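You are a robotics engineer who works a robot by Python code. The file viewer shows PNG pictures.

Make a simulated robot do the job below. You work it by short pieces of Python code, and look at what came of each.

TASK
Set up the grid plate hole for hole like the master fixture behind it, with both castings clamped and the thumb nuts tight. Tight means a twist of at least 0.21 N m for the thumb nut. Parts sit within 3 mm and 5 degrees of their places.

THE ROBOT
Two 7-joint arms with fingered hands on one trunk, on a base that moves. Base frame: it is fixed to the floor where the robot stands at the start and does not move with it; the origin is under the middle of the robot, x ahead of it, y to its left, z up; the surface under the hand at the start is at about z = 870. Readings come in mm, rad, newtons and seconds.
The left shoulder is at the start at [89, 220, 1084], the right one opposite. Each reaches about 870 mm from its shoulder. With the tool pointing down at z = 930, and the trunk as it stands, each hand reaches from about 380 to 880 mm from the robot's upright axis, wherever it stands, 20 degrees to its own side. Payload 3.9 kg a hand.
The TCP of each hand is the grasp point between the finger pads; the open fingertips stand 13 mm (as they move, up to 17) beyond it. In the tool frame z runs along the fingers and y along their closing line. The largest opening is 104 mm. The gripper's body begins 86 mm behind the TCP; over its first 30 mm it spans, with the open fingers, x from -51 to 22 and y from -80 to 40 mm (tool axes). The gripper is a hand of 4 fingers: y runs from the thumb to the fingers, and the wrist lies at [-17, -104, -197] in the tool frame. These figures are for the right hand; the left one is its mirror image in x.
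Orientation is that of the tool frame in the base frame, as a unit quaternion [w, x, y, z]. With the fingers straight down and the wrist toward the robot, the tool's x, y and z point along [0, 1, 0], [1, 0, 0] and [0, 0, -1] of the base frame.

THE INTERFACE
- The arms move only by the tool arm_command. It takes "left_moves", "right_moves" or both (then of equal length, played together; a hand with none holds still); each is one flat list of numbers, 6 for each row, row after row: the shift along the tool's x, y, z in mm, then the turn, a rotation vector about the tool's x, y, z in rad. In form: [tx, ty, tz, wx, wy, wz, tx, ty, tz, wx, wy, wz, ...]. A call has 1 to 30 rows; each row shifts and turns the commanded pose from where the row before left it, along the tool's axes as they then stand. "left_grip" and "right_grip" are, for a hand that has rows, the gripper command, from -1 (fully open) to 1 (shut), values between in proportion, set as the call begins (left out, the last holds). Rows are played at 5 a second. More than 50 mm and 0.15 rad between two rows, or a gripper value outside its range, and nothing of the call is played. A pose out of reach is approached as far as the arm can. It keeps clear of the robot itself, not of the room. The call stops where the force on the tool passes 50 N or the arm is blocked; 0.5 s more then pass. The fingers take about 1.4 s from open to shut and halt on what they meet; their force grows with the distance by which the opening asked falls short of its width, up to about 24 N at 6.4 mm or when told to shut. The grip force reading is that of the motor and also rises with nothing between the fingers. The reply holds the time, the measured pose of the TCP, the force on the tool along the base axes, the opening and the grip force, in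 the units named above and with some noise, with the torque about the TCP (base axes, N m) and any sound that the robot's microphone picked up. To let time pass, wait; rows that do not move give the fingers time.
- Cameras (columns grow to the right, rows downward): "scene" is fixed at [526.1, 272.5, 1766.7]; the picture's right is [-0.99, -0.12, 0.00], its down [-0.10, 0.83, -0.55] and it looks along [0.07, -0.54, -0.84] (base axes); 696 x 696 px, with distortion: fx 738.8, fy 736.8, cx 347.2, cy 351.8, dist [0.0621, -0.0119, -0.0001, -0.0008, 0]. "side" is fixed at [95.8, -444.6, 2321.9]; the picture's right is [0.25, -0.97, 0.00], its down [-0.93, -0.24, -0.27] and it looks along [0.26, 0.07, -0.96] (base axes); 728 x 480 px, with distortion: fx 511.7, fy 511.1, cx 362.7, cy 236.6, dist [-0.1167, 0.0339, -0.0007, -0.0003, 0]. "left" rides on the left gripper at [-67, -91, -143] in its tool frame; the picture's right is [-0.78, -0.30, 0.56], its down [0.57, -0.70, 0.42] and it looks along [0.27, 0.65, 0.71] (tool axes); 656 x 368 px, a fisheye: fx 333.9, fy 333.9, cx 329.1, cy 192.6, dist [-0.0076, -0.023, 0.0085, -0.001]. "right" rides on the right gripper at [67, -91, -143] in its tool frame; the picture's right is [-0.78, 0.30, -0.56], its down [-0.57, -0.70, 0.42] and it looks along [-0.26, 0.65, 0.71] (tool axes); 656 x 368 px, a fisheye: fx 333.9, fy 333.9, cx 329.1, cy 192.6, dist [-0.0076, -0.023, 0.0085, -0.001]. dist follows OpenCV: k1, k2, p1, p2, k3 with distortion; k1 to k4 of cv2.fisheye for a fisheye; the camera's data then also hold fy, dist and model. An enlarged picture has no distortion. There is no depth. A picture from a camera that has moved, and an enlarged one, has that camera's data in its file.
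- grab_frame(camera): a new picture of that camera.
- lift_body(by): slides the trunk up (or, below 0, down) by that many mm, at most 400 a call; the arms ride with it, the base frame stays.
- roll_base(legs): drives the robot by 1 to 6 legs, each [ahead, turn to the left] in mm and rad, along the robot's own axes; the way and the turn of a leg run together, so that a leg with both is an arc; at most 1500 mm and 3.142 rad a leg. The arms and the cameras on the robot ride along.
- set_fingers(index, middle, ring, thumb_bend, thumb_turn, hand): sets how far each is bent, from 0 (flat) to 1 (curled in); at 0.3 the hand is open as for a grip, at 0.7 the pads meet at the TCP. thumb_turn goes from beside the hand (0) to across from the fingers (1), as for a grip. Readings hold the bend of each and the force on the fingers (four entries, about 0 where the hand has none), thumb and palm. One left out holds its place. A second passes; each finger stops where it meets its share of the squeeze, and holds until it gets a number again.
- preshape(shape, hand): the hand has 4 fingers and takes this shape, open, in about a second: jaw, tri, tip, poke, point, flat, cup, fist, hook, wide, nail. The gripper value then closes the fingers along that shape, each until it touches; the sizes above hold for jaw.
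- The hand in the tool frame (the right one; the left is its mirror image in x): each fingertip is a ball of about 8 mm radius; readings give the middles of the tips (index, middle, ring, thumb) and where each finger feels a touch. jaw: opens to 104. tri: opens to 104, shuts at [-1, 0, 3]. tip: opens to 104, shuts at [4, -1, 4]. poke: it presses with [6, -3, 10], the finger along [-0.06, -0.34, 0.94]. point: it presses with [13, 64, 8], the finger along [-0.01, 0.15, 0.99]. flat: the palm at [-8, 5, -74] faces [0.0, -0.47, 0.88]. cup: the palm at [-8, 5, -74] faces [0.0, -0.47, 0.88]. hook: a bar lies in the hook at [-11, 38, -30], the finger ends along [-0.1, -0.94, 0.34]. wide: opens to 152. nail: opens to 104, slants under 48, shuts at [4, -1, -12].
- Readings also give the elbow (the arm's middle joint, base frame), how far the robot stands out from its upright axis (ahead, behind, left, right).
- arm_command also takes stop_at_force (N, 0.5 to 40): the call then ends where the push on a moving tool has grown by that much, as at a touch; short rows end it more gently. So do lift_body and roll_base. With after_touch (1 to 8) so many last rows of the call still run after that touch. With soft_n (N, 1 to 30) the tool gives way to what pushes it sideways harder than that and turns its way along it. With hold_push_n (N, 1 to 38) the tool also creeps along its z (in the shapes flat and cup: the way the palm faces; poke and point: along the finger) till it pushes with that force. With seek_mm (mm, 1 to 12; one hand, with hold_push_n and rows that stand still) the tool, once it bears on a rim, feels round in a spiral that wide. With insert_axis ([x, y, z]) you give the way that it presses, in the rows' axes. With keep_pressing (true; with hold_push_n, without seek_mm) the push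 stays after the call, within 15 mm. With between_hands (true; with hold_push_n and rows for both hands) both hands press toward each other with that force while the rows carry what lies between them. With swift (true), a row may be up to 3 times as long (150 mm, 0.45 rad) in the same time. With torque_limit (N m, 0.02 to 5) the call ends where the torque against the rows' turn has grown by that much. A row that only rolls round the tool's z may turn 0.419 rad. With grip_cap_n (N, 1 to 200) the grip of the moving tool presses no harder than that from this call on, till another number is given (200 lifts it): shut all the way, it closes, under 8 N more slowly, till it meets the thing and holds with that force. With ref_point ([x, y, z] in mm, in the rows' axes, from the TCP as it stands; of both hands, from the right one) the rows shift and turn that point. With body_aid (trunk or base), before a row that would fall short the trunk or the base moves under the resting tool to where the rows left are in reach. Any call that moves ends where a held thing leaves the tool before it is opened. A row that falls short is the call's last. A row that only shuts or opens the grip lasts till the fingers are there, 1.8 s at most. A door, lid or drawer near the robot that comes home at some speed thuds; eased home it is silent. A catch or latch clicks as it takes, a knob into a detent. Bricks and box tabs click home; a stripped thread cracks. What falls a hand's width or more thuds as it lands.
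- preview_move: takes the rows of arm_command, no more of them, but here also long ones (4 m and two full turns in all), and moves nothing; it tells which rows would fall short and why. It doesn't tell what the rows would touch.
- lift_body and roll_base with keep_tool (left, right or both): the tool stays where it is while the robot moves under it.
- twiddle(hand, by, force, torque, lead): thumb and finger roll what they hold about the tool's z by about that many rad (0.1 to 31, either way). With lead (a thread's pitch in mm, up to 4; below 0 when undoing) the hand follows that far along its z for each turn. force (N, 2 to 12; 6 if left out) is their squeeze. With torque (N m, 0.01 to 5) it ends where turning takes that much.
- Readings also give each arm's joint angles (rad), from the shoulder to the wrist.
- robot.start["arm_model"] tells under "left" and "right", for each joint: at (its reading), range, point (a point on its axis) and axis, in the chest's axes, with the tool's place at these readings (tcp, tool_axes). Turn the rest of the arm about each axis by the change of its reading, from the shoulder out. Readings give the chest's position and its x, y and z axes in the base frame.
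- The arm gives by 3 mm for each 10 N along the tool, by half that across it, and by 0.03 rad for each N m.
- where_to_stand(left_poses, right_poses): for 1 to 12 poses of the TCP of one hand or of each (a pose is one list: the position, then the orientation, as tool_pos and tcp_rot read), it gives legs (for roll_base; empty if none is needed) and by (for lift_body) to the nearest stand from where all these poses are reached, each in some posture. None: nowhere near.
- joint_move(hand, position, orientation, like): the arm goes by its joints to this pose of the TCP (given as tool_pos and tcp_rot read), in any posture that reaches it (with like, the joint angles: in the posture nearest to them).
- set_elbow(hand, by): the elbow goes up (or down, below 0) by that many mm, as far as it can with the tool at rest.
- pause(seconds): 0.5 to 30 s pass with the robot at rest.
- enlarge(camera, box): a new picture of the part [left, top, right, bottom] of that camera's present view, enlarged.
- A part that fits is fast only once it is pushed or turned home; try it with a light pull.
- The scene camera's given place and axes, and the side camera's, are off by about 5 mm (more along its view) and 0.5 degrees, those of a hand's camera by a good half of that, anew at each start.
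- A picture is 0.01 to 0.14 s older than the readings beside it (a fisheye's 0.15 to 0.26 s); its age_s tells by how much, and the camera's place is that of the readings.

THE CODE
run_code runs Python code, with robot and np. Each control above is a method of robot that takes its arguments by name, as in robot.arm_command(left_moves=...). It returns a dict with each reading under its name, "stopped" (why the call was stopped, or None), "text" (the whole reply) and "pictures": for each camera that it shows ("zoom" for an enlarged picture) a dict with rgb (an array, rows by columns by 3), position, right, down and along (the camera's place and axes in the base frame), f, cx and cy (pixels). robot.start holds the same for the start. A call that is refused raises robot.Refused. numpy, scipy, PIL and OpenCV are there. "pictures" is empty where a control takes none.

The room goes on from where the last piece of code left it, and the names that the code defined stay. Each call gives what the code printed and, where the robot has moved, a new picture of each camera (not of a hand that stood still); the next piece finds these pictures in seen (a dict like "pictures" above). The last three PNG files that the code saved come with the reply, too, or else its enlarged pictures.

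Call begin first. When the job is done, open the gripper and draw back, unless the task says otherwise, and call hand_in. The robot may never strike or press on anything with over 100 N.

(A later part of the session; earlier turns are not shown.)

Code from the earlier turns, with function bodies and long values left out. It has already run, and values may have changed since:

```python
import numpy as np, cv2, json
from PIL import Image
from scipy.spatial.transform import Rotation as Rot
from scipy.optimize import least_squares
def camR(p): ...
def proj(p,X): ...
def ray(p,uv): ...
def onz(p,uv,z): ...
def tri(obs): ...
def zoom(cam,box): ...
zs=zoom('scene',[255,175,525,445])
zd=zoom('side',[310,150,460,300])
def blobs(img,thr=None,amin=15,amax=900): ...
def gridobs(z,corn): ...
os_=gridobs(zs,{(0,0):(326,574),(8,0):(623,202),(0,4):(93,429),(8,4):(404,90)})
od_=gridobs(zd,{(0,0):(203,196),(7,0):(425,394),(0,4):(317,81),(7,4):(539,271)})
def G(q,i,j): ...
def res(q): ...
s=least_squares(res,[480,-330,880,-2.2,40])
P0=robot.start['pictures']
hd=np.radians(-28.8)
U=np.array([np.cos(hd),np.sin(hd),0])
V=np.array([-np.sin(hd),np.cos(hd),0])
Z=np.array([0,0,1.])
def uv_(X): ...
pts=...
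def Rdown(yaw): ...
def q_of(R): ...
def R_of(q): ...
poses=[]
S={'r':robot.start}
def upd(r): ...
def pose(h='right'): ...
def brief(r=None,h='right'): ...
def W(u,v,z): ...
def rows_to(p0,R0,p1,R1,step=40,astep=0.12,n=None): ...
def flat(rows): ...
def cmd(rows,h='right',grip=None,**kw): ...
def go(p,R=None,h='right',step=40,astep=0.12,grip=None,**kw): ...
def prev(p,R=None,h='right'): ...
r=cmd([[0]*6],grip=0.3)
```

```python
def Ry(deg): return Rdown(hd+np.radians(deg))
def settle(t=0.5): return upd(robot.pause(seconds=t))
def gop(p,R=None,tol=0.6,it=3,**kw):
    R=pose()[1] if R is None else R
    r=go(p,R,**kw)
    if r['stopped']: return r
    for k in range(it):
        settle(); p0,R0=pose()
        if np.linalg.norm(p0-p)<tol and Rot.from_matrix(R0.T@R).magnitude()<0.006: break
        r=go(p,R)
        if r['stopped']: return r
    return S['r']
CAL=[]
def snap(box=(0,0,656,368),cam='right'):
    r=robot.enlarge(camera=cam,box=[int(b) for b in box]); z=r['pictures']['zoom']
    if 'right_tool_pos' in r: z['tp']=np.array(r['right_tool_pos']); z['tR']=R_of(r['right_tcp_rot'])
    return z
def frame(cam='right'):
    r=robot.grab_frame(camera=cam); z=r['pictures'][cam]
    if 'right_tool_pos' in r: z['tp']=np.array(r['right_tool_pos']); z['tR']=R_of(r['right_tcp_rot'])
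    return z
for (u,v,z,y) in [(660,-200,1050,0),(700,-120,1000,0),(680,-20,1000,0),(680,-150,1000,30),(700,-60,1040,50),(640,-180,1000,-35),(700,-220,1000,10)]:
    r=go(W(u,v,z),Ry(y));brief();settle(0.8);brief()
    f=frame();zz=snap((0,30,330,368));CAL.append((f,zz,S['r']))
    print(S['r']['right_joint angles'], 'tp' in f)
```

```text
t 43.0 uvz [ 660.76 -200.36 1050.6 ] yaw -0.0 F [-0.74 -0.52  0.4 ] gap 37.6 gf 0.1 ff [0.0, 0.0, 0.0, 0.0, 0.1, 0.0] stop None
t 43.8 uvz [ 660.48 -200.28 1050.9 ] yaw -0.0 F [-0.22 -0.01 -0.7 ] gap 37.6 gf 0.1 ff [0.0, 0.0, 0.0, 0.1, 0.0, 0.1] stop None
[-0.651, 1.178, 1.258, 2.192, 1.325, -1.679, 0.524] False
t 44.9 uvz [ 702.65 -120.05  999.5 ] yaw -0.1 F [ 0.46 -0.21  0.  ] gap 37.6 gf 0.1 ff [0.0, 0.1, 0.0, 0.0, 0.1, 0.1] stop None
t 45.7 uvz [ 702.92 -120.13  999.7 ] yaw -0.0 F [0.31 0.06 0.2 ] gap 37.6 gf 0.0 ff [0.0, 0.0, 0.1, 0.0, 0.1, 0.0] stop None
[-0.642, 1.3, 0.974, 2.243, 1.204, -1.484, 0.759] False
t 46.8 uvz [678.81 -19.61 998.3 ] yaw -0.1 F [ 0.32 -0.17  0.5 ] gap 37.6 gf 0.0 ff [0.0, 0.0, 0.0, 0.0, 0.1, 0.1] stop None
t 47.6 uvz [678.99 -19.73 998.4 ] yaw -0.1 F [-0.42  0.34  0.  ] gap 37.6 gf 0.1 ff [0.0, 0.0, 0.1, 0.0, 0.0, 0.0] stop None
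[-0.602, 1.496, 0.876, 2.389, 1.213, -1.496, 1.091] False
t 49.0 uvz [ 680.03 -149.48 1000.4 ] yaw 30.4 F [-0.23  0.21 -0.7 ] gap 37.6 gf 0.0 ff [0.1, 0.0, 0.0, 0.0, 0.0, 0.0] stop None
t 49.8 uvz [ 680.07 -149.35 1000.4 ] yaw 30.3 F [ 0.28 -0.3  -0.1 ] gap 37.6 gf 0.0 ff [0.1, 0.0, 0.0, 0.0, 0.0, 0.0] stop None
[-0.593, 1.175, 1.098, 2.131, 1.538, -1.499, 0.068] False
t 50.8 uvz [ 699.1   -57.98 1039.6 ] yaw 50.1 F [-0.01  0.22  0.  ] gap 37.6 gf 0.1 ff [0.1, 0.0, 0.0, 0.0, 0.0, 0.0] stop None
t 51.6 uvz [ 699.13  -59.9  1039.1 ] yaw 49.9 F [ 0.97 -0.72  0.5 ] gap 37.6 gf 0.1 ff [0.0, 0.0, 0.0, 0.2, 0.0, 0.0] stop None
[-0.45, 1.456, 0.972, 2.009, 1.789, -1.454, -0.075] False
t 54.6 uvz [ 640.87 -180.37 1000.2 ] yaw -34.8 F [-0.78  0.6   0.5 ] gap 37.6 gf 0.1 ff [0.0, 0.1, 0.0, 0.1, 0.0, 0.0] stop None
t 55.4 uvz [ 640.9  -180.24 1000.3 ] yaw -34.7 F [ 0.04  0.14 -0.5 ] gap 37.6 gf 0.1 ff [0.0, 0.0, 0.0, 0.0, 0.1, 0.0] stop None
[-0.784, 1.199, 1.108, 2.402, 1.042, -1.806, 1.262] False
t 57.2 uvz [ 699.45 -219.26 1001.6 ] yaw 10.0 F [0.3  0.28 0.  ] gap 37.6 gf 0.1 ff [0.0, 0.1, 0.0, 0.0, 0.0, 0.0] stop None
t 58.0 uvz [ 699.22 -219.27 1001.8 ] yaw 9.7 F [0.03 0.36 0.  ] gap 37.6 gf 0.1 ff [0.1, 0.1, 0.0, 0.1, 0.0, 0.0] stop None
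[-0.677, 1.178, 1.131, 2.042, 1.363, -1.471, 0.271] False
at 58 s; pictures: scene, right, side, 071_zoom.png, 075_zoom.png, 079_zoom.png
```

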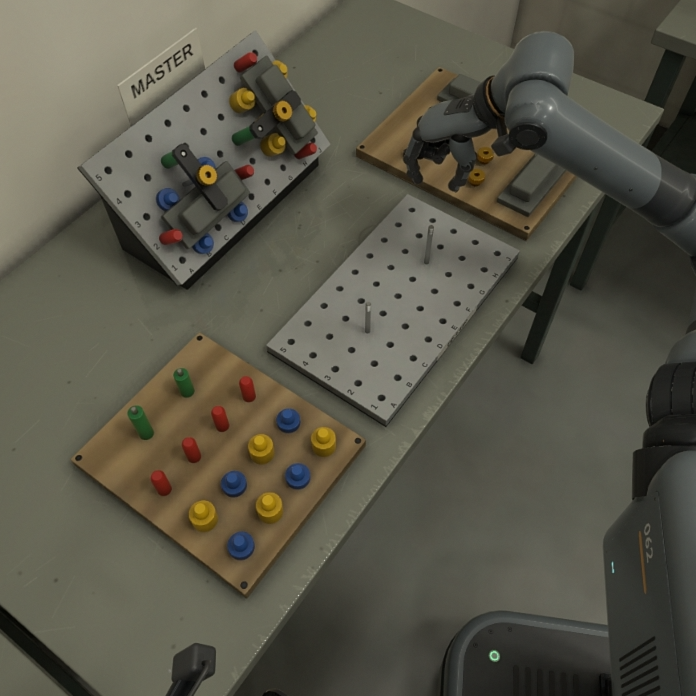

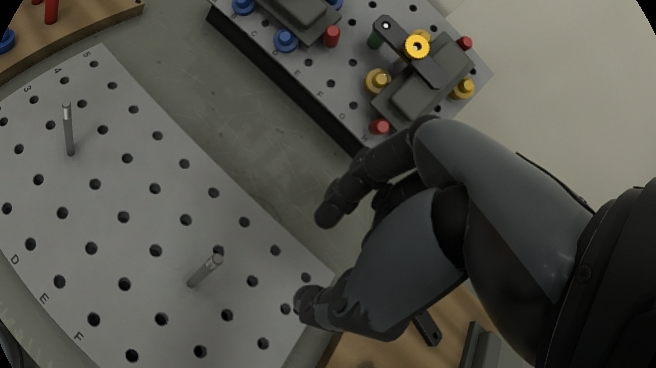

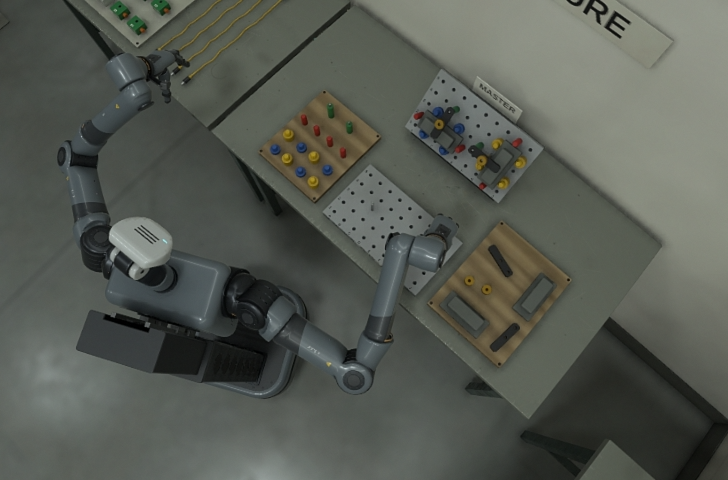

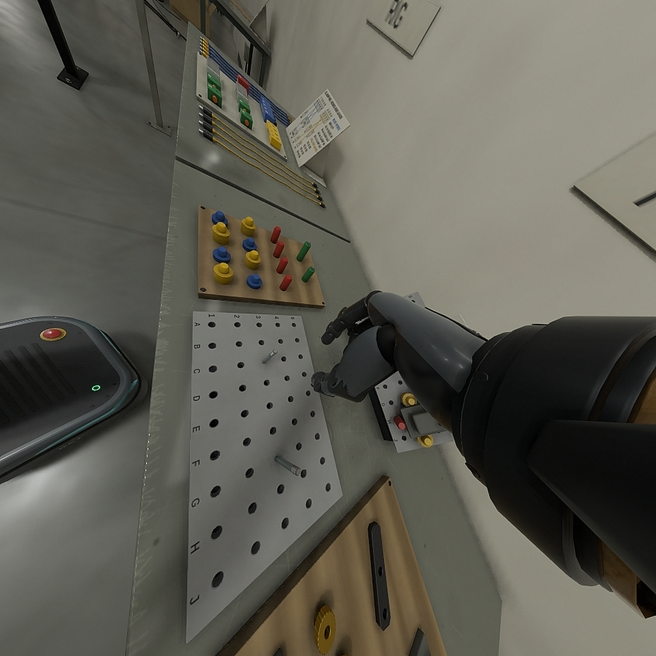

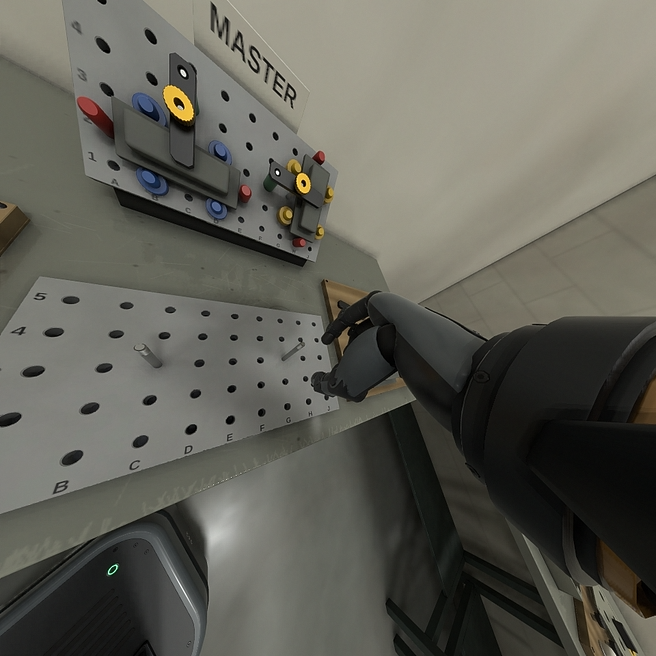

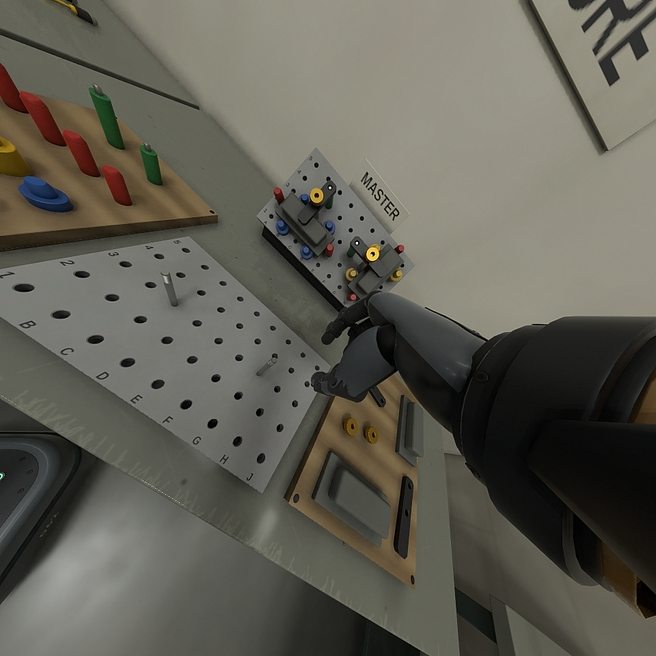

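```python
def rect(p,z,u0,u1,v0,v1,sc=2):
    # picture: up = +u, right = -v
    us=u1-(np.arange(int((u1-u0)*sc))+0.5)/sc; vs=v1-(np.arange(int((v1-v0)*sc))+0.5)/sc
    uu,vv=np.meshgrid(us,vs,indexing='ij'); X=uu[...,None]*U+vv[...,None]*V+z*Z
    q=proj(p,X.reshape(-1,3)).reshape(uu.shape+(2,)).astype(np.float32)
    return cv2.remap(np.ascontiguousarray(p['rgb']),q[...,0],q[...,1],cv2.INTER_CUBIC)
HE=np.zeros(6)
def corr(p,he=None):
    he=HE if he is None else he
    R=camR(p); q=dict(p); Rn=Rot.from_rotvec(he[3:]).as_matrix()@R
    q['position']=np.array(p['position'])+R.T@he[:3]; q['right'],q['down'],q['along']=Rn; return q
def holes(p,gq,tol=9):
    z=gq[2];u0,u1,v0,v1=555,795,-300,95;sc=3
    im=rect(p,z,u0,u1,v0,v1,sc); g=cv2.cvtColor(im,cv2.COLOR_RGB2GRAY)
    bg=cv2.medianBlur(g,91).astype(float); m=((g<bg*0.75)).astype(np.uint8)
    cs,_=cv2.findContours(m,cv2.RETR_EXTERNAL,cv2.CHAIN_APPROX_NONE);B=[]
    for c in cs:
        h=cv2.convexHull(c);a=cv2.contourArea(h)/sc**2
        if 55<a<150 and len(c)>10:
            (x,y),(d1,d2),_=cv2.fitEllipse(h)
            if max(d1,d2)/min(d1,d2)<1.2 and cv2.contourArea(c)/sc**2>0.8*a: B.append([u1-(y+.5)/sc,v1-(x+.5)/sc,(d1+d2)/2/sc])
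    B=np.array(B);o={};ds=[]
    if len(B)==0:return o,im,ds
    for i in range(9):
        for j in range(5):
            if (i,j) in((2,2),(6,2)):continue
            e=uv_(G(gq,i,j))[:2];d=np.linalg.norm(B[:,:2]-e,axis=1)
            if d.min()<tol: b=B[d.argmin()];o[(i,j)]=proj(p,W(b[0],b[1],z))[0];ds.append(b[2])
    return o,im,ds
gq=np.array([556.5,-232.1,872,np.radians(-119),40])
OBS=[]
for f,zz,r in CAL:
    o,im,ds=holes(f,gq,14);print(len(o),np.mean(ds));OBS.append((f,o))
def res(x):
    out=[(proj(corr(f,x[5:]),[G(x,*k) for k in o])-np.array(list(o.values()))).ravel() for f,o in OBS if len(o)]
    return np.concatenate(out+[x[5:8]/10,x[8:]/0.02])
s=least_squares(res,np.r_[gq,np.zeros(6)],loss='soft_l1',x_scale=[1,1,1,.01,1,1,1,1,.01,.01,.01]);print(s.x,np.degrees(s.x[3]),s.x[8:]*1000,np.std(s.fun))
gq=s.x[:5];HE=s.x[5:]
for f,o in OBS:
    e=np.array([uv_(onz(corr(f),o[k],gq[2])[0]-G(gq,*k)) for k in o]);print(e.mean(0),e.std(0))
print(uv_(G(gq,0,0)),uv_(G(gq,8,4)))
```

```text
40 11.230021731058756
27 11.104941462293084
22 11.216380711757777
31 11.123128880736651
25 11.189670181274412
36 11.192106847409846
37 11.202825288514834
[ 553.47 -230.11  886.09   -2.07   40.43   10.64   -9.29  -13.37    0.01    0.      0.01] -118.77552056248777 [8.41 3.09 9.61] 0.4532234781214013
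[ 0.48 -0.07  0.  ] [0.16 0.22 0.  ]
[0.82 0.13 0.  ] [0.14 0.22 0.  ]
[-0.3  -0.36  0.  ] [0.13 0.19 0.  ]
[-1.   -0.05  0.  ] [0.39 0.34 0.  ]
[0.18 0.08 0.  ] [0.24 0.18 0.  ]
[-0.28  0.23  0.  ] [0.27 0.23 0.  ]
[-0.04 -0.02  0.  ] [0.13 0.23 0.  ]
[595.86  64.99 886.09] [ 757.72 -258.38  886.09]
at 58 s; pictures: none, as the robot has not moved
```

```python
def Rt(yaw,rx=0,ry=0): return Ry(yaw)@Rot.from_rotvec(np.radians([rx,ry,0])).as_matrix()
for (u,v,z,y,rx,ry) in [(700,-150,1020,10,20,0),(680,-100,1020,10,0,20),(680,-140,1020,10,0,-20),(680,-140,1020,10,-12,0),(690,-60,980,10,0,0),(690,-190,985,15,0,0)]:
    R=Rt(y,rx,ry);t=prev(W(u,v,z),R)
    if 'every row' not in t: print(t);continue
    r=go(W(u,v,z),R);settle(0.8);settle(0.5);brief()
    f=frame();CAL.append((f,None,S['r']))
OBS=[]
for f,zz,r in CAL:
    o,im,ds=holes(corr(f),gq,12);print(len(o),np.mean(ds));OBS.append((f,o))
def BA(fixp=None):
    n=len(OBS)
    def res(x):
        g=x[:5].copy()
        if fixp: g[4]=fixp
        out=[(proj(corr(corr(f,x[5:11]),x[11+6*i:17+6*i]),[G(g,*k) for k in o])-np.array(list(o.values()))).ravel()/0.25 for i,(f,o) in enumerate(OBS) if len(o)]
        return np.concatenate(out+[x[5:8]/3,x[8:11]/0.005,(x[11:].reshape(-1,6)/[.3,.3,.3,.0012,.0012,.0012]).ravel()])
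    s=least_squares(res,np.r_[gq,np.zeros(6+6*n)],x_scale=[1,1,1,.01,1]+[1,1,1,.01,.01,.01]*(n+1))
    print(s.x[:11],np.degrees(s.x[3]),s.x[8:11]*1000,np.std(s.fun),s.cost);return s.x
x1=BA();x2=BA(40)
print(x1[11:].reshape(-1,6)*[1,1,1,1e3,1e3,1e3])
```

```text
t 60.4 uvz [ 699.74 -151.09 1019.4 ] yaw 9.9 F [-0.14  0.26 -0.7 ] gap 37.6 gf 0.0 ff [0.0, 0.0, 0.0, 0.0, 0.1, 0.0] stop None
t 63.1 uvz [ 681.03  -99.41 1018.5 ] yaw 10.2 F [ 0.35  0.19 -1.  ] gap 37.6 gf 0.1 ff [0.0, 0.0, 0.1, 0.1, 0.0, 0.0] stop None
t 65.9 uvz [ 678.59 -141.26 1022.  ] yaw 9.9 F [ 0.2  -0.57  0.8 ] gap 37.6 gf 0.0 ff [0.0, 0.1, 0.0, 0.1, 0.0, 0.1] stop None
t 68.3 uvz [ 680.65 -138.99 1017.7 ] yaw 10.2 F [-0.21 -0.23 -0.1 ] gap 37.6 gf 0.1 ff [0.1, 0.1, 0.1, 0.1, 0.0, 0.0] stop None
t 70.7 uvz [692.03 -59.01 980.5 ] yaw 9.8 F [ 0.73 -0.28  0.  ] gap 37.6 gf 0.0 ff [0.1, 0.0, 0.0, 0.1, 0.0, 0.0] stop None
t 73.3 uvz [ 687.78 -189.95  983.9 ] yaw 15.0 F [ 0.05 -0.09  0.2 ] gap 37.6 gf 0.0 ff [0.0, 0.0, 0.0, 0.0, 0.0, 0.0] stop None
40 11.341869815190634
27 11.281935880213608
22 11.39772766286677
31 11.24593037430958
25 11.337919985453288
36 11.354939363620899
37 11.325317382812498
35 11.332123057047523
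24 11.306062208281624
35 11.227405193873816
29 11.220805661431672
23 11.298258947289508
36 11.244566493564182
[ 552.64 -230.26  868.63   -2.07   40.28   -0.44   -0.42   -0.83    0.      0.      0.01] -118.60892686521213 [ 4.11  1.36 10.32] 0.5952061322180152 156.588321165457
[  552.37  -231.45   869.81    -2.07 -1050.11    -0.6     -0.25     0.05     0.       0.       0.01] -118.6106871635059 [ 4.26  1.38 10.37] 0.6083408181278943 163.57494790479106
[[ 0.02  0.01 -0.35  0.66  1.2   0.33]
 [ 0.23  0.25 -0.72  1.58  0.78  1.19]
 [-0.05  0.18  0.42 -0.1  -0.17 -0.09]
 [ 0.42 -0.17  0.04 -0.52 -1.56 -1.44]
 [-0.2  -0.07 -0.2   0.31  0.26 -0.94]
 [-0.24  0.08  0.76 -0.66 -0.4   0.91]
 [-0.43 -0.2   0.61 -0.71  0.21  0.54]
 [ 0.47  0.34 -0.29  0.18 -0.57  0.1 ]
 [-0.15 -0.03  0.47 -0.52  0.   -1.04]
 [-0.09 -0.3  -0.1  -0.9   0.46  0.64]
 [-0.17  0.29  0.28  2.31 -0.51 -0.16]
 [ 0.02 -0.65 -0.65 -2.1   0.3  -0.07]
 [ 0.17  0.27 -0.28  0.72  0.07  0.62]]
at 73 s; pictures: scene, right, side
```

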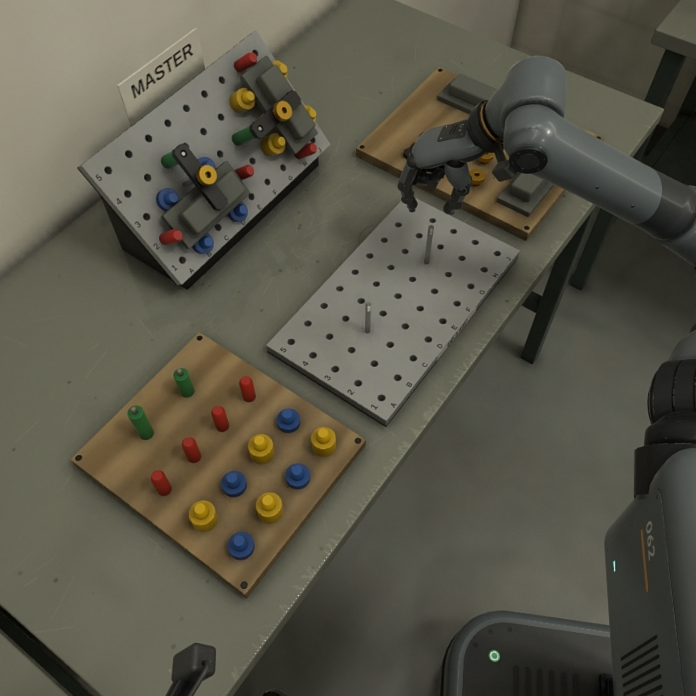

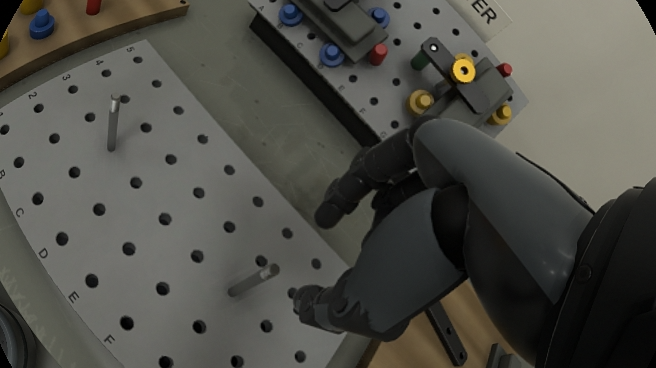

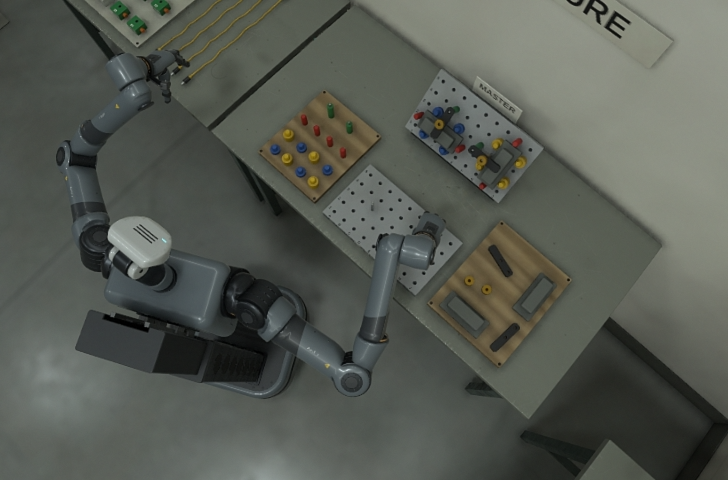

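```python
gq=x2[:5].copy();gq[4]=40;HE=x2[5:11].copy()
hd=gq[3]+np.pi/2
U=np.array([np.cos(hd),np.sin(hd),0]);V=np.array([-np.sin(hd),np.cos(hd),0])
def H(name): return G(gq,'ABCDEFGHJ'.index(name[0]),int(name[1])-1)
print(uv_(H('A1')),uv_(H('J5')))
RK=[]
for (u,v,z,y) in [(690,60,1010,25),(700,170,1020,25),(760,200,1020,25),(740,260,1020,45),(660,230,1000,45)]:
    R=Ry(y);t=prev(W(u,v,z),R)
    if 'every row' not in t: print(t);continue
    r=go(W(u,v,z),R);settle(0.8);settle(0.5);brief();print(S['r']['right_joint angles'],S['r']['right_elbow'])
    RK.append(corr(frame()))
def save(name,im): Image.fromarray(im).save(name)
def tile(ims,nc=2):
    h=max(i.shape[0] for i in ims);w=max(i.shape[1] for i in ims);nr=-(-len(ims)//nc)
    o=np.zeros((h*nr,w*nc,3),np.uint8)
    for k,i in enumerate(ims): o[(k//nc)*h:(k//nc)*h+i.shape[0],(k%nc)*w:(k%nc)*w+i.shape[1]]=i
    return o
save('a.png',tile([f['rgb'] for f in RK]))
```

```text
[595.76  61.31 869.81] [ 755.76 -258.69  869.81]
t 76.5 uvz [ 690.86   58.69 1011.  ] yaw 25.0 F [-0.42  0.57 -0.1 ] gap 37.6 gf 0.0 ff [0.0, 0.0, 0.1, 0.0, 0.0, 0.0] stop None
[-0.426, 1.681, 0.71, 2.295, 1.417, -1.236, 0.791] [216.2, -434.5, 1125.4]
t 79.4 uvz [ 697.91  170.63 1019.  ] yaw 25.0 F [-0.77  0.38 -1.2 ] gap 37.6 gf 0.0 ff [0.0, 0.0, 0.1, 0.1, 0.0, 0.1] stop None
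[-0.459, 2.224, 0.679, 2.157, 1.588, -0.946, 1.052] [284.0, -374.2, 1243.6]
t 82.2 uvz [ 761.52  200.2  1018.7 ] yaw 25.0 F [-0.65 -0.69  0.3 ] gap 37.6 gf 0.0 ff [0.0, 0.0, 0.0, 0.0, 0.0, 0.1] stop None
[-0.677, 2.452, 0.782, 1.847, 1.73, -0.831, 0.927] [336.4, -327.7, 1263.1]
t 84.7 uvz [ 740.89  258.89 1020.1 ] yaw 45.0 F [ 0.17  0.32 -0.5 ] gap 37.6 gf 0.0 ff [0.0, 0.0, 0.1, 0.0, 0.0, 0.0] stop None
[-0.791, 2.529, 0.939, 1.756, 1.937, -0.747, 0.531] [357.4, -311.4, 1263.7]
t 87.0 uvz [ 656.37  232.38 1001.1 ] yaw 45.0 F [-0.36  0.03 -0.5 ] gap 37.6 gf 0.1 ff [0.1, 0.0, 0.0, 0.1, 0.0, 0.0] stop None
[-0.59, 2.313, 0.813, 2.168, 1.693, -0.763, 0.812] [306.2, -355.6, 1252.6]
at 87 s; pictures: scene, right, side, a.png
```

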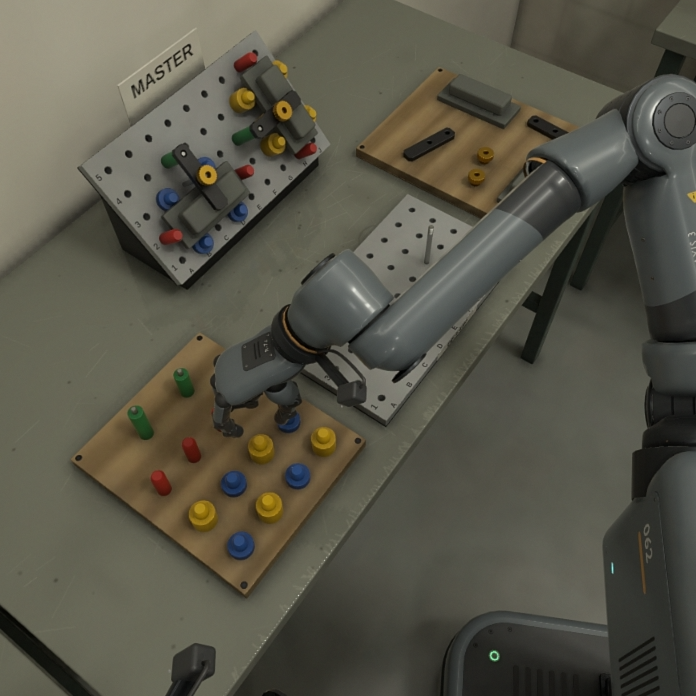

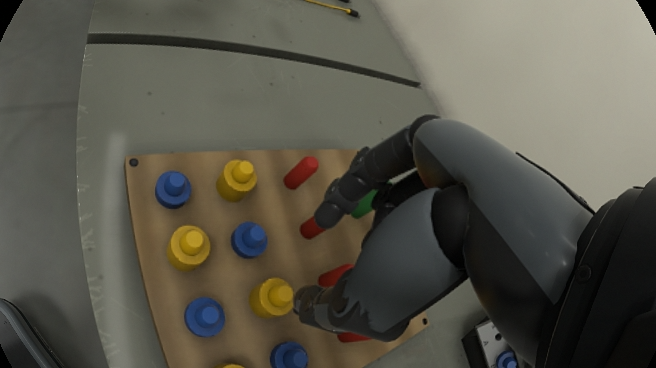

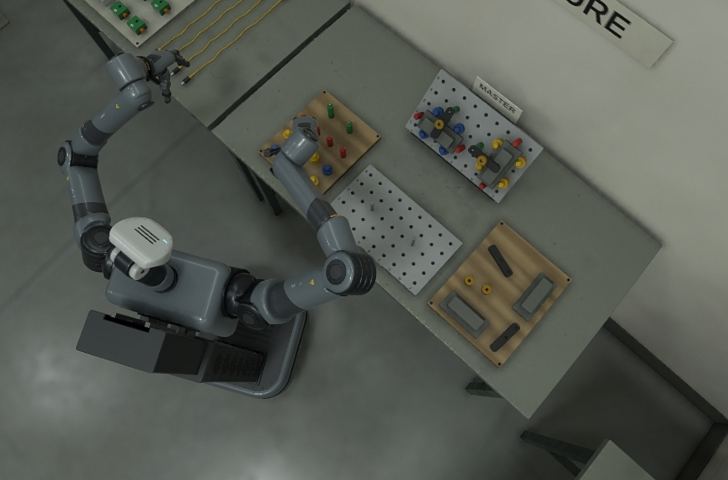

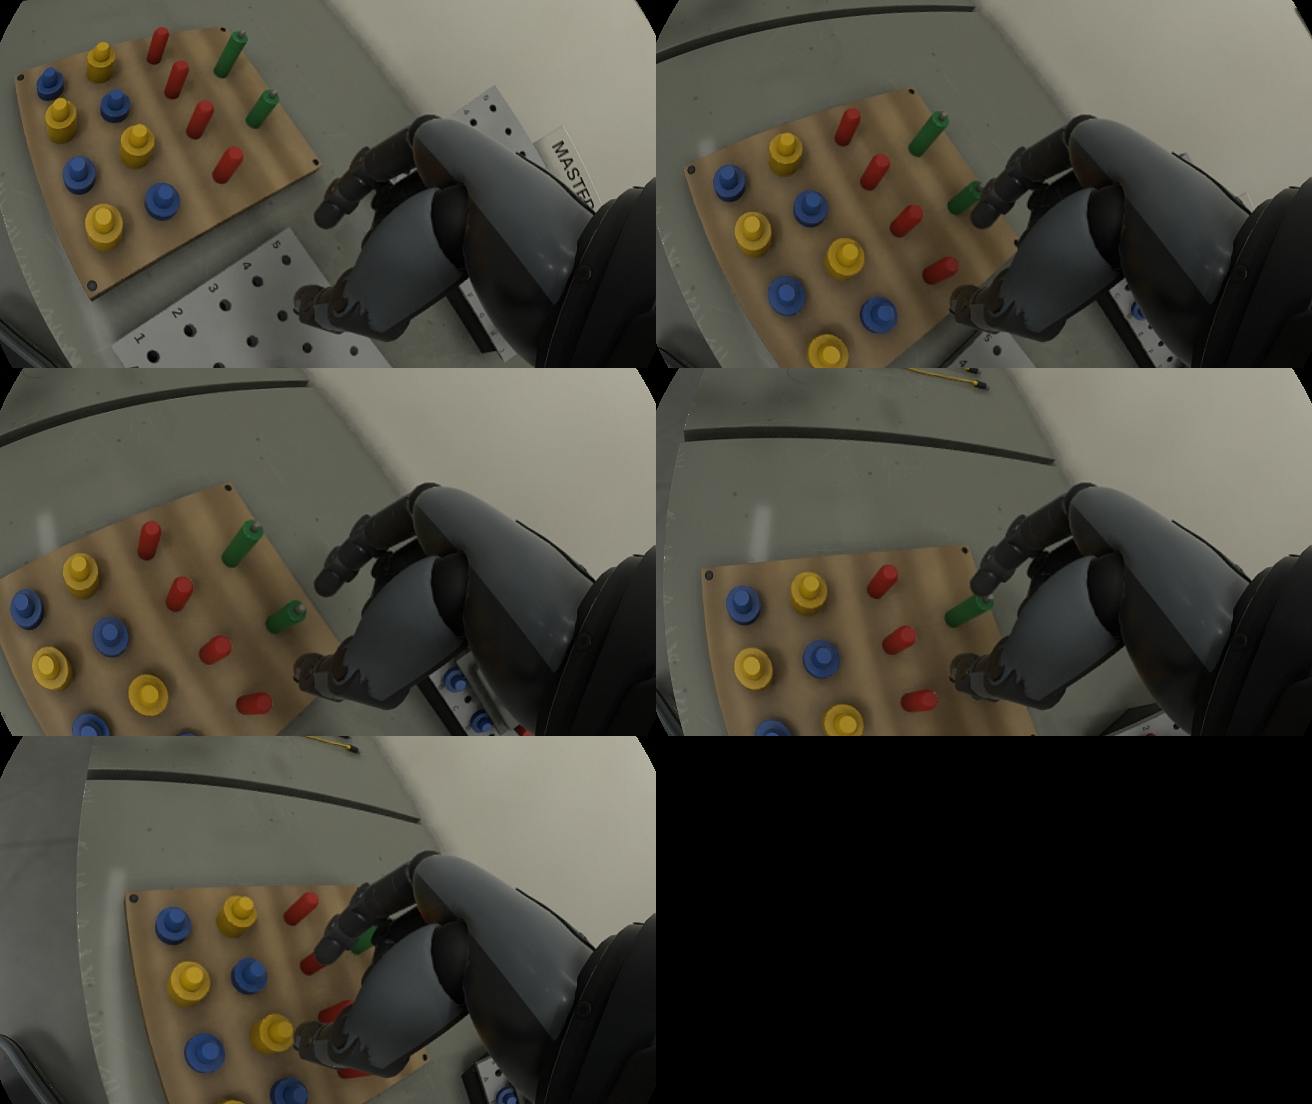

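```python
for nm,ob in {'FL':[(0,(20,77)),(1,(35,170)),(3,(53,207)),(4,(133,162))],'BL':[(0,(222,29)),(1,(255,91)),(2,(228,120)),(3,(308,182))],'BR':[(0,(315,162)),(1,(360,242)),(4,(425,321))]}.items():
    X,e=tri([(RK[i],q) for i,q in ob]);print(nm,uv_(X),np.round(e,1))
def cmask(img,col):
    f=img.astype(np.float32)+1;r,g,b=f[...,0],f[...,1],f[...,2]
    if col=='red': return (r-g*1.0)/(r+g+b)>0.30
    if col=='blue': return ((b-r)/(r+g+b)>0.08)
    if col=='yellow': return ((np.minimum(r,g*1.35)-b)/(r+g+b)>0.36)&(g>0.6*r)
    if col=='green': return ((g-r)/(r+g+b)>0.12)&(g>b*1.1)
def up(p,k=3):
    return cv2.resize(p['rgb'],None,fx=k,fy=k,interpolation=cv2.INTER_CUBIC)
im=up(RK[1]);o=im.copy()
for col in('red','blue','yellow','green'):
    cs,_=cv2.findContours(cmask(im,col).astype(np.uint8),cv2.RETR_EXTERNAL,cv2.CHAIN_APPROX_NONE)
    cv2.drawContours(o,[c for c in cs if cv2.contourArea(c)>300],-1,(255,255,255),1)
save('a.png',o[250:,:1100])
```

```text
FL [584.15 367.74 870.91] [1.3 0.2 1.3 0.6]
BL [864.99 367.02 872.36] [1.5 0.9 0.4 0.6]
BR [864.81 134.84 873.42] [1.7 0.5 1.2]
at 87 s; pictures: a.png
```

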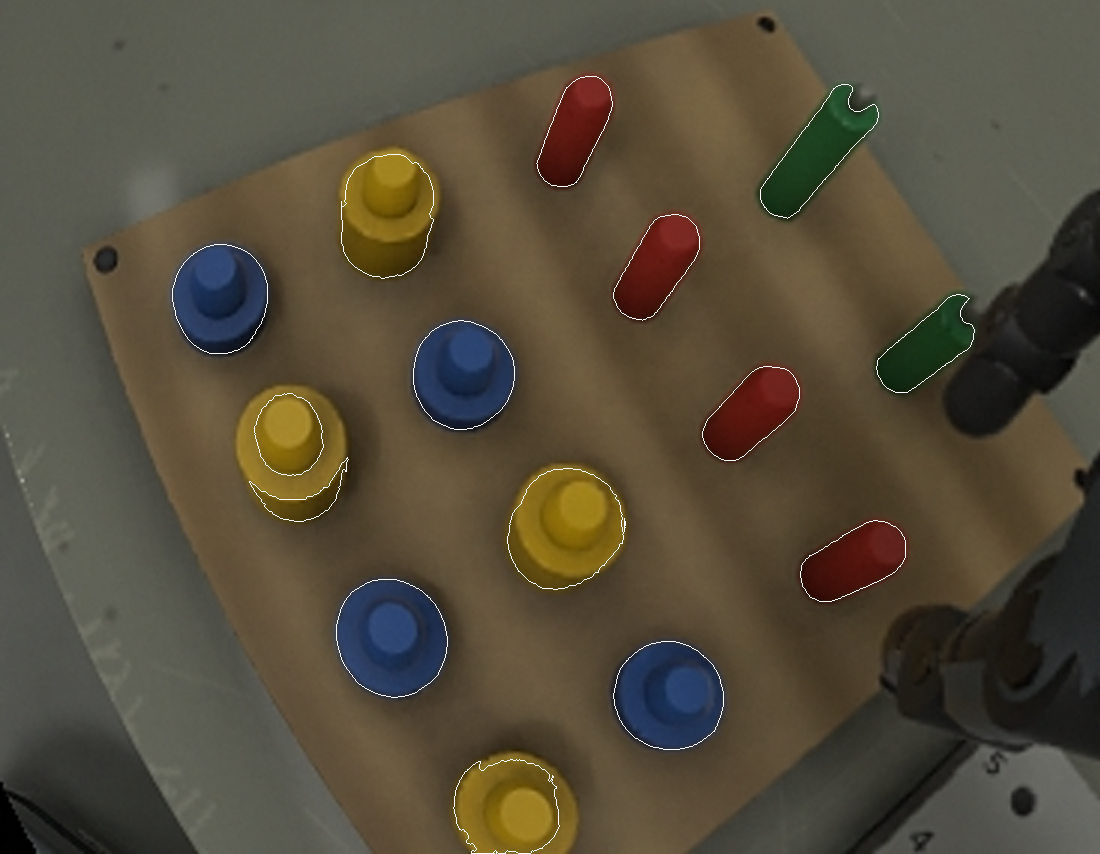

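```python
def cmask(img,col):
    f=img.astype(np.float32)+1;r,g,b=f[...,0],f[...,1],f[...,2]
    if col=='red': return (r-g*1.0)/(r+g+b)>0.28
    if col=='blue': return ((b-r)/(r+g+b)>0.06)
    if col=='yellow': return ((np.minimum(r,g*1.35)-b)/(r+g+b)>0.29)&(g>0.6*r)
    if col=='green': return ((g-r)/(r+g+b)>0.10)&(g>b*1.1)
def raycyl(o,D,c,a,r,h0,h1):
    # min signed distance of rays (o,D) to a cylinder with base point c, axis a
    t0=D@(c+a*(h0+h1)/2-o);L=r+abs(h1-h0)/2+5;lo=t0-L;hi=t0+L
    def sd(t):
        X=o+D*t[:,None]-c;h=X@a;rr=np.linalg.norm(X-h[:,None]*a,axis=1)-r;hh=np.abs(h-(h0+h1)/2)-(h1-h0)/2
        return np.minimum(np.maximum(rr,hh),0)+np.hypot(np.maximum(rr,0),np.maximum(hh,0))
    for k in range(32):
        m1=lo+(hi-lo)*0.382;m2=lo+(hi-lo)*0.618;b=sd(m1)<sd(m2);hi=np.where(b,m2,hi);lo=np.where(b,lo,m1)
    return sd((lo+hi)/2)
def contour(p,col,X,k=3,n=50,maxd=12):
    im=up(p,k) if k>1 else p['rgb'];m=cmask(im,col).astype(np.uint8)
    m=cv2.morphologyEx(m,cv2.MORPH_OPEN,np.ones((3,3),np.uint8))
    cs,_=cv2.findContours(m,cv2.RETR_EXTERNAL,cv2.CHAIN_APPROX_NONE)
    q=(proj(p,X)[0]+.5)*k-.5;best=None
    for c in cs:
        if cv2.contourArea(c)<150:continue
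        d=cv2.pointPolygonTest(c,(float(q[0]),float(q[1])),True)
        if d>-maxd and (best is None or d>best[0]):best=(d,c)
    if best is None:return None
    c=best[1][:,0].astype(float);c=c[np.linspace(0,len(c)-1,n).astype(int)]
    ok=(c[:,0]>2)&(c[:,1]>2)&(c[:,0]<im.shape[1]-3)&(c[:,1]<im.shape[0]-3)
    return (c[ok]+.5)/k-.5
init={'Y1':('yellow',(103,222)),'B1':('blue',(79,172)),'Y2':('yellow',(61,115)),'B2':('blue',(50,82)),'B3':('blue',(163,199)),'Y3':('yellow',(138,142)),'B4':('blue',(115,104)),'Y4':('yellow',(101,60)),
'R1':('red',(228,165)),'R2':('red',(200,119)),'R3':('red',(176,79)),'R4':('red',(157,45)),'GS':('green',(262,110)),'GT':('green',(230,55))}
PT={}
for k,(col,q) in init.items(): PT[k]=onz(RK[0],q,{'Y':893,'B':884,'R':890,'G':895}[k[0]])[0]
ZR=872.
def model(k,d):
    if k[0] in'YB': return [(d[0],0,d[1]),(d[2],d[1],d[3])]
    return [(d[0],0,d[1])]
DIM={'Y':[15,22,7,38],'B':[15,10,7,26],'R':[7,35],'GS':[8,40],'GT':[8,52]}
def kind(k): return k if k[0]=='G' else k[0]
POS={}
for kd in DIM:
    ks=[k for k in init if kind(k)==kd];ob=[]
    for i,k in enumerate(ks):
        for f in RK:
            c=contour(f,init[k][0],PT[k])
            if c is not None and len(c)>20: ob.append((i,f['position'],ray(f,c)))
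    nd=len(DIM[kd])
    def res(x):
        return np.concatenate([np.min([raycyl(o,D,np.r_[x[nd+1+2*i:nd+3+2*i],x[nd]],Z,*m) for m in model(kd,x[:nd])],0) for i,o,D in ob]+[[(x[nd]-ZR)*0.3]])
    s=least_squares(res,np.r_[DIM[kd],ZR,np.ravel([PT[k][:2] for k in ks])],loss='cauchy',f_scale=0.5,diff_step=1e-4,max_nfev=40)
    print(kd,s.x[:nd+1],np.median(np.abs(s.fun)));DIM[kd]=s.x[:nd]
    for i,k in enumerate(ks): POS[k]=np.r_[s.x[nd+1+2*i:nd+3+2*i],s.x[nd]];print('  ',k,uv_(POS[k]))
```

```text
Y [ 15.88  24.36  10.3   33.33 872.92] 0.5223388599479524
   Y1 [615.5  167.08 872.92]
   Y2 [616.41 278.97 872.92]
   Y3 [675.9  223.54 872.92]
   Y4 [675.85 334.54 872.92]
B [ 15.68   9.03   7.11  21.08 875.07] 0.43540263679425273
   B1 [615.55 222.94 875.07]
   B2 [615.92 334.38 875.07]
   B3 [674.99 167.02 875.07]
   B4 [675.5  278.76 875.07]
R [  8.39  40.31 873.62] 0.44462192228614406
   R1 [744.23 167.64 873.62]
   R2 [744.28 223.2  873.62]
   R3 [744.22 278.45 873.62]
   R4 [744.25 333.87 873.62]
GS [  8.91  46.8  870.12] 0.3688435265729382
   GS [820.21 212.28 870.12]
GT [  8.63  59.02 875.46] 0.5887623176712093
   GT [817.54 290.   875.46]
at 87 s; pictures: none, as the robot has not moved
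```

```python
FIX={}
for nm,z in (('scene',zs),('side',zd)):
    he=np.zeros(6)
    for it in range(2):
        if it==0: o=os_ if nm=='scene' else od_
        else: o,_,ds=holes(corr(z,he),gq,4)
        f=lambda x:np.r_[(proj(corr(z,x),[G(gq,*k) for k in o])-np.array(list(o.values()))).ravel()/0.4,x[:3]/5,x[3:]/0.008]
        s=least_squares(f,he,x_scale=[1,1,1,.01,.01,.01]);he=s.x;print(nm,len(o),he[:3],he[3:]*1e3,np.std(s.fun))
    FIX[nm]=he
def cz(cam,box):
    z=zoom(cam,box);return corr(z,FIX.get(cam))
def zat(cam,X,half=40):
    base=corr(frame(cam),FIX.get(cam));q=proj(base,X)[0];h,w=base['rgb'].shape[:2]
    q=np.clip(q,[half,half],[w-half,h-half])
    return cz(cam,[q[0]-half,q[1]-half,q[0]+half,q[1]+half])
def drawcyl(im,p,c,r,h,a=Z,colr=(255,255,255)):
    e1=np.cross(a,[0.3,1,0.1]);e1/=np.linalg.norm(e1);e2=np.cross(a,e1);t=np.linspace(0,2*np.pi,49)
    q=proj(p,c+a*h+r*(np.cos(t)[:,None]*e1+np.sin(t)[:,None]*e2))
    cv2.polylines(im,[(q*16).astype(np.int32)],True,colr,1,cv2.LINE_AA,4)
z1=zat('right',POS['B4']+10*Z+25*V,80)
z2=zat('scene',POS['B4']+10*Z,70)
z3=zat('scene',POS['GT']+10*Z-40*V-20*U,70)
ims=[]
for z in(z1,z2,z3):
    im=z['rgb'].copy()
    for k in POS:
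        c=POS[k].copy();c[2]=872
        m={'Y':[(16,0,24),(7.5,24,38)],'B':[(16,0,12),(7.5,12,26)],'R':[(8,0,42)],'GS':[(8,0,46)],'GT':[(8,0,60)]}[kind(k)]
        for r_,a,b in m: drawcyl(im,z,c,r_,a);drawcyl(im,z,c,r_,b)
    ims.append(im)
save('a.png',tile(ims+[z2['rgb']]))
```

```text
scene 43 [-2.13 -4.33  0.04] [10.32  8.12 -1.35] 0.3216685859711506
scene 43 [-1.74 -3.85  0.41] [ 9.92  8.47 -1.52] 0.25538930764392
side 36 [-0.82 -1.92  2.18] [-3.82  4.44 -4.6 ] 0.2666245956610512
side 36 [-0.6  -1.93  2.24] [-3.8   4.57 -4.64] 0.1856416589367989
at 87 s; pictures: a.png
```

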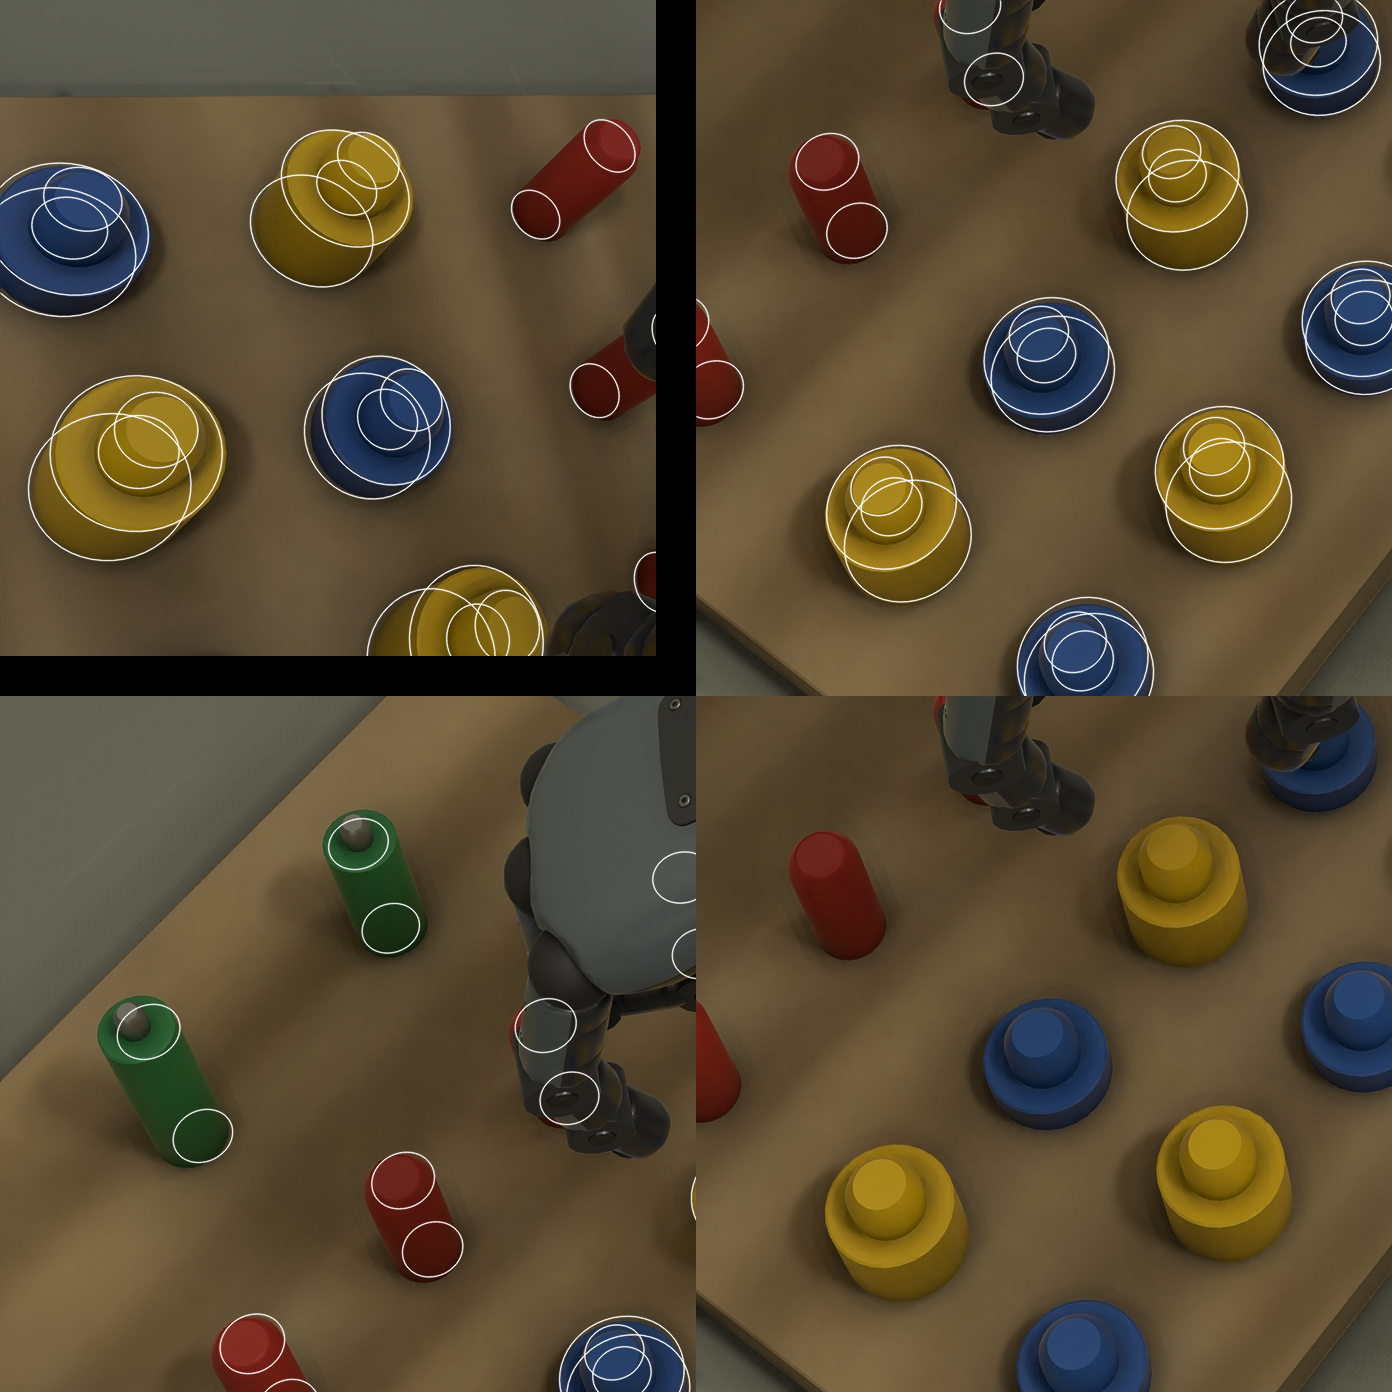

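```python
r=go(W(640,60,1130),Ry(28));
r=upd(robot.preshape(shape='tri',hand='right'));r=cmd([[0]*6],grip=0.42)
sc=corr(P0['scene'],FIX['scene'])
pt=np.array([560,-150,1150.]);xd=sc['position']-pt;xd/=np.linalg.norm(xd)
yd=np.array([1,0,0.]);yd-=xd*(yd@xd);yd/=np.linalg.norm(yd);Rs=np.stack([xd,yd,np.cross(xd,yd)],1)
t=prev(pt,Rs);print(t)
if 'every row' in t:
    go(pt,Rs);settle();brief();print(S['r']['right_fingertips'])
    z=zat('scene',pt-50*Rs[:,2],110)
    p0,R0=pose();ys=np.arange(-100,100,.25);zz=np.arange(-130,30,.25);yy,z2=np.meshgrid(ys,zz)
    X=p0+yy[...,None]*R0[:,1]+z2[...,None]*R0[:,2]+5*R0[:,0]
    q=proj(z,X.reshape(-1,3)).reshape(yy.shape+(2,)).astype(np.float32)
    im=cv2.remap(z['rgb'],q[...,0],q[...,1],cv2.INTER_CUBIC);im=np.clip(im*1.6,0,255).astype(np.uint8)
    for y in range(-100,100,20): cv2.line(im,((y+100)*4,0),((y+100)*4,640),(255,255,0),1);cv2.putText(im,str(y),((y+100)*4+2,635),0,.4,(255,255,255))
    for y in range(-120,30,20): cv2.line(im,(0,(y+130)*4),(800,(y+130)*4),(255,255,0),1);cv2.putText(im,str(y),(2,(y+130)*4-2),0,.4,(255,255,255))
    save('a.png',im)
```

```text
every row is in reach
right fingertips at the last pose, as now bent (base frame): [[581.0, -141.0, 1157.0], [582.0, -152.0, 1140.0], [557.0, -211.0, 1156.0], [545.0, -147.0, 1149.0]]
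t 94.9 uvz [ 566.08  137.91 1149.8 ] yaw 29.7 F [-0.31 -0.06 -0.7 ] gap 29.9 gf 0.0 ff [0.0, 0.0, 0.0, 0.1, 0.1, 0.0] stop None
[[9.2, 23.1, 4.7], [-11.4, 24.1, 4.0], [-29.9, -7.2, -54.5], [-0.4, -24.4, 2.9]]
at 95 s; pictures: scene, right, side, a.png
```

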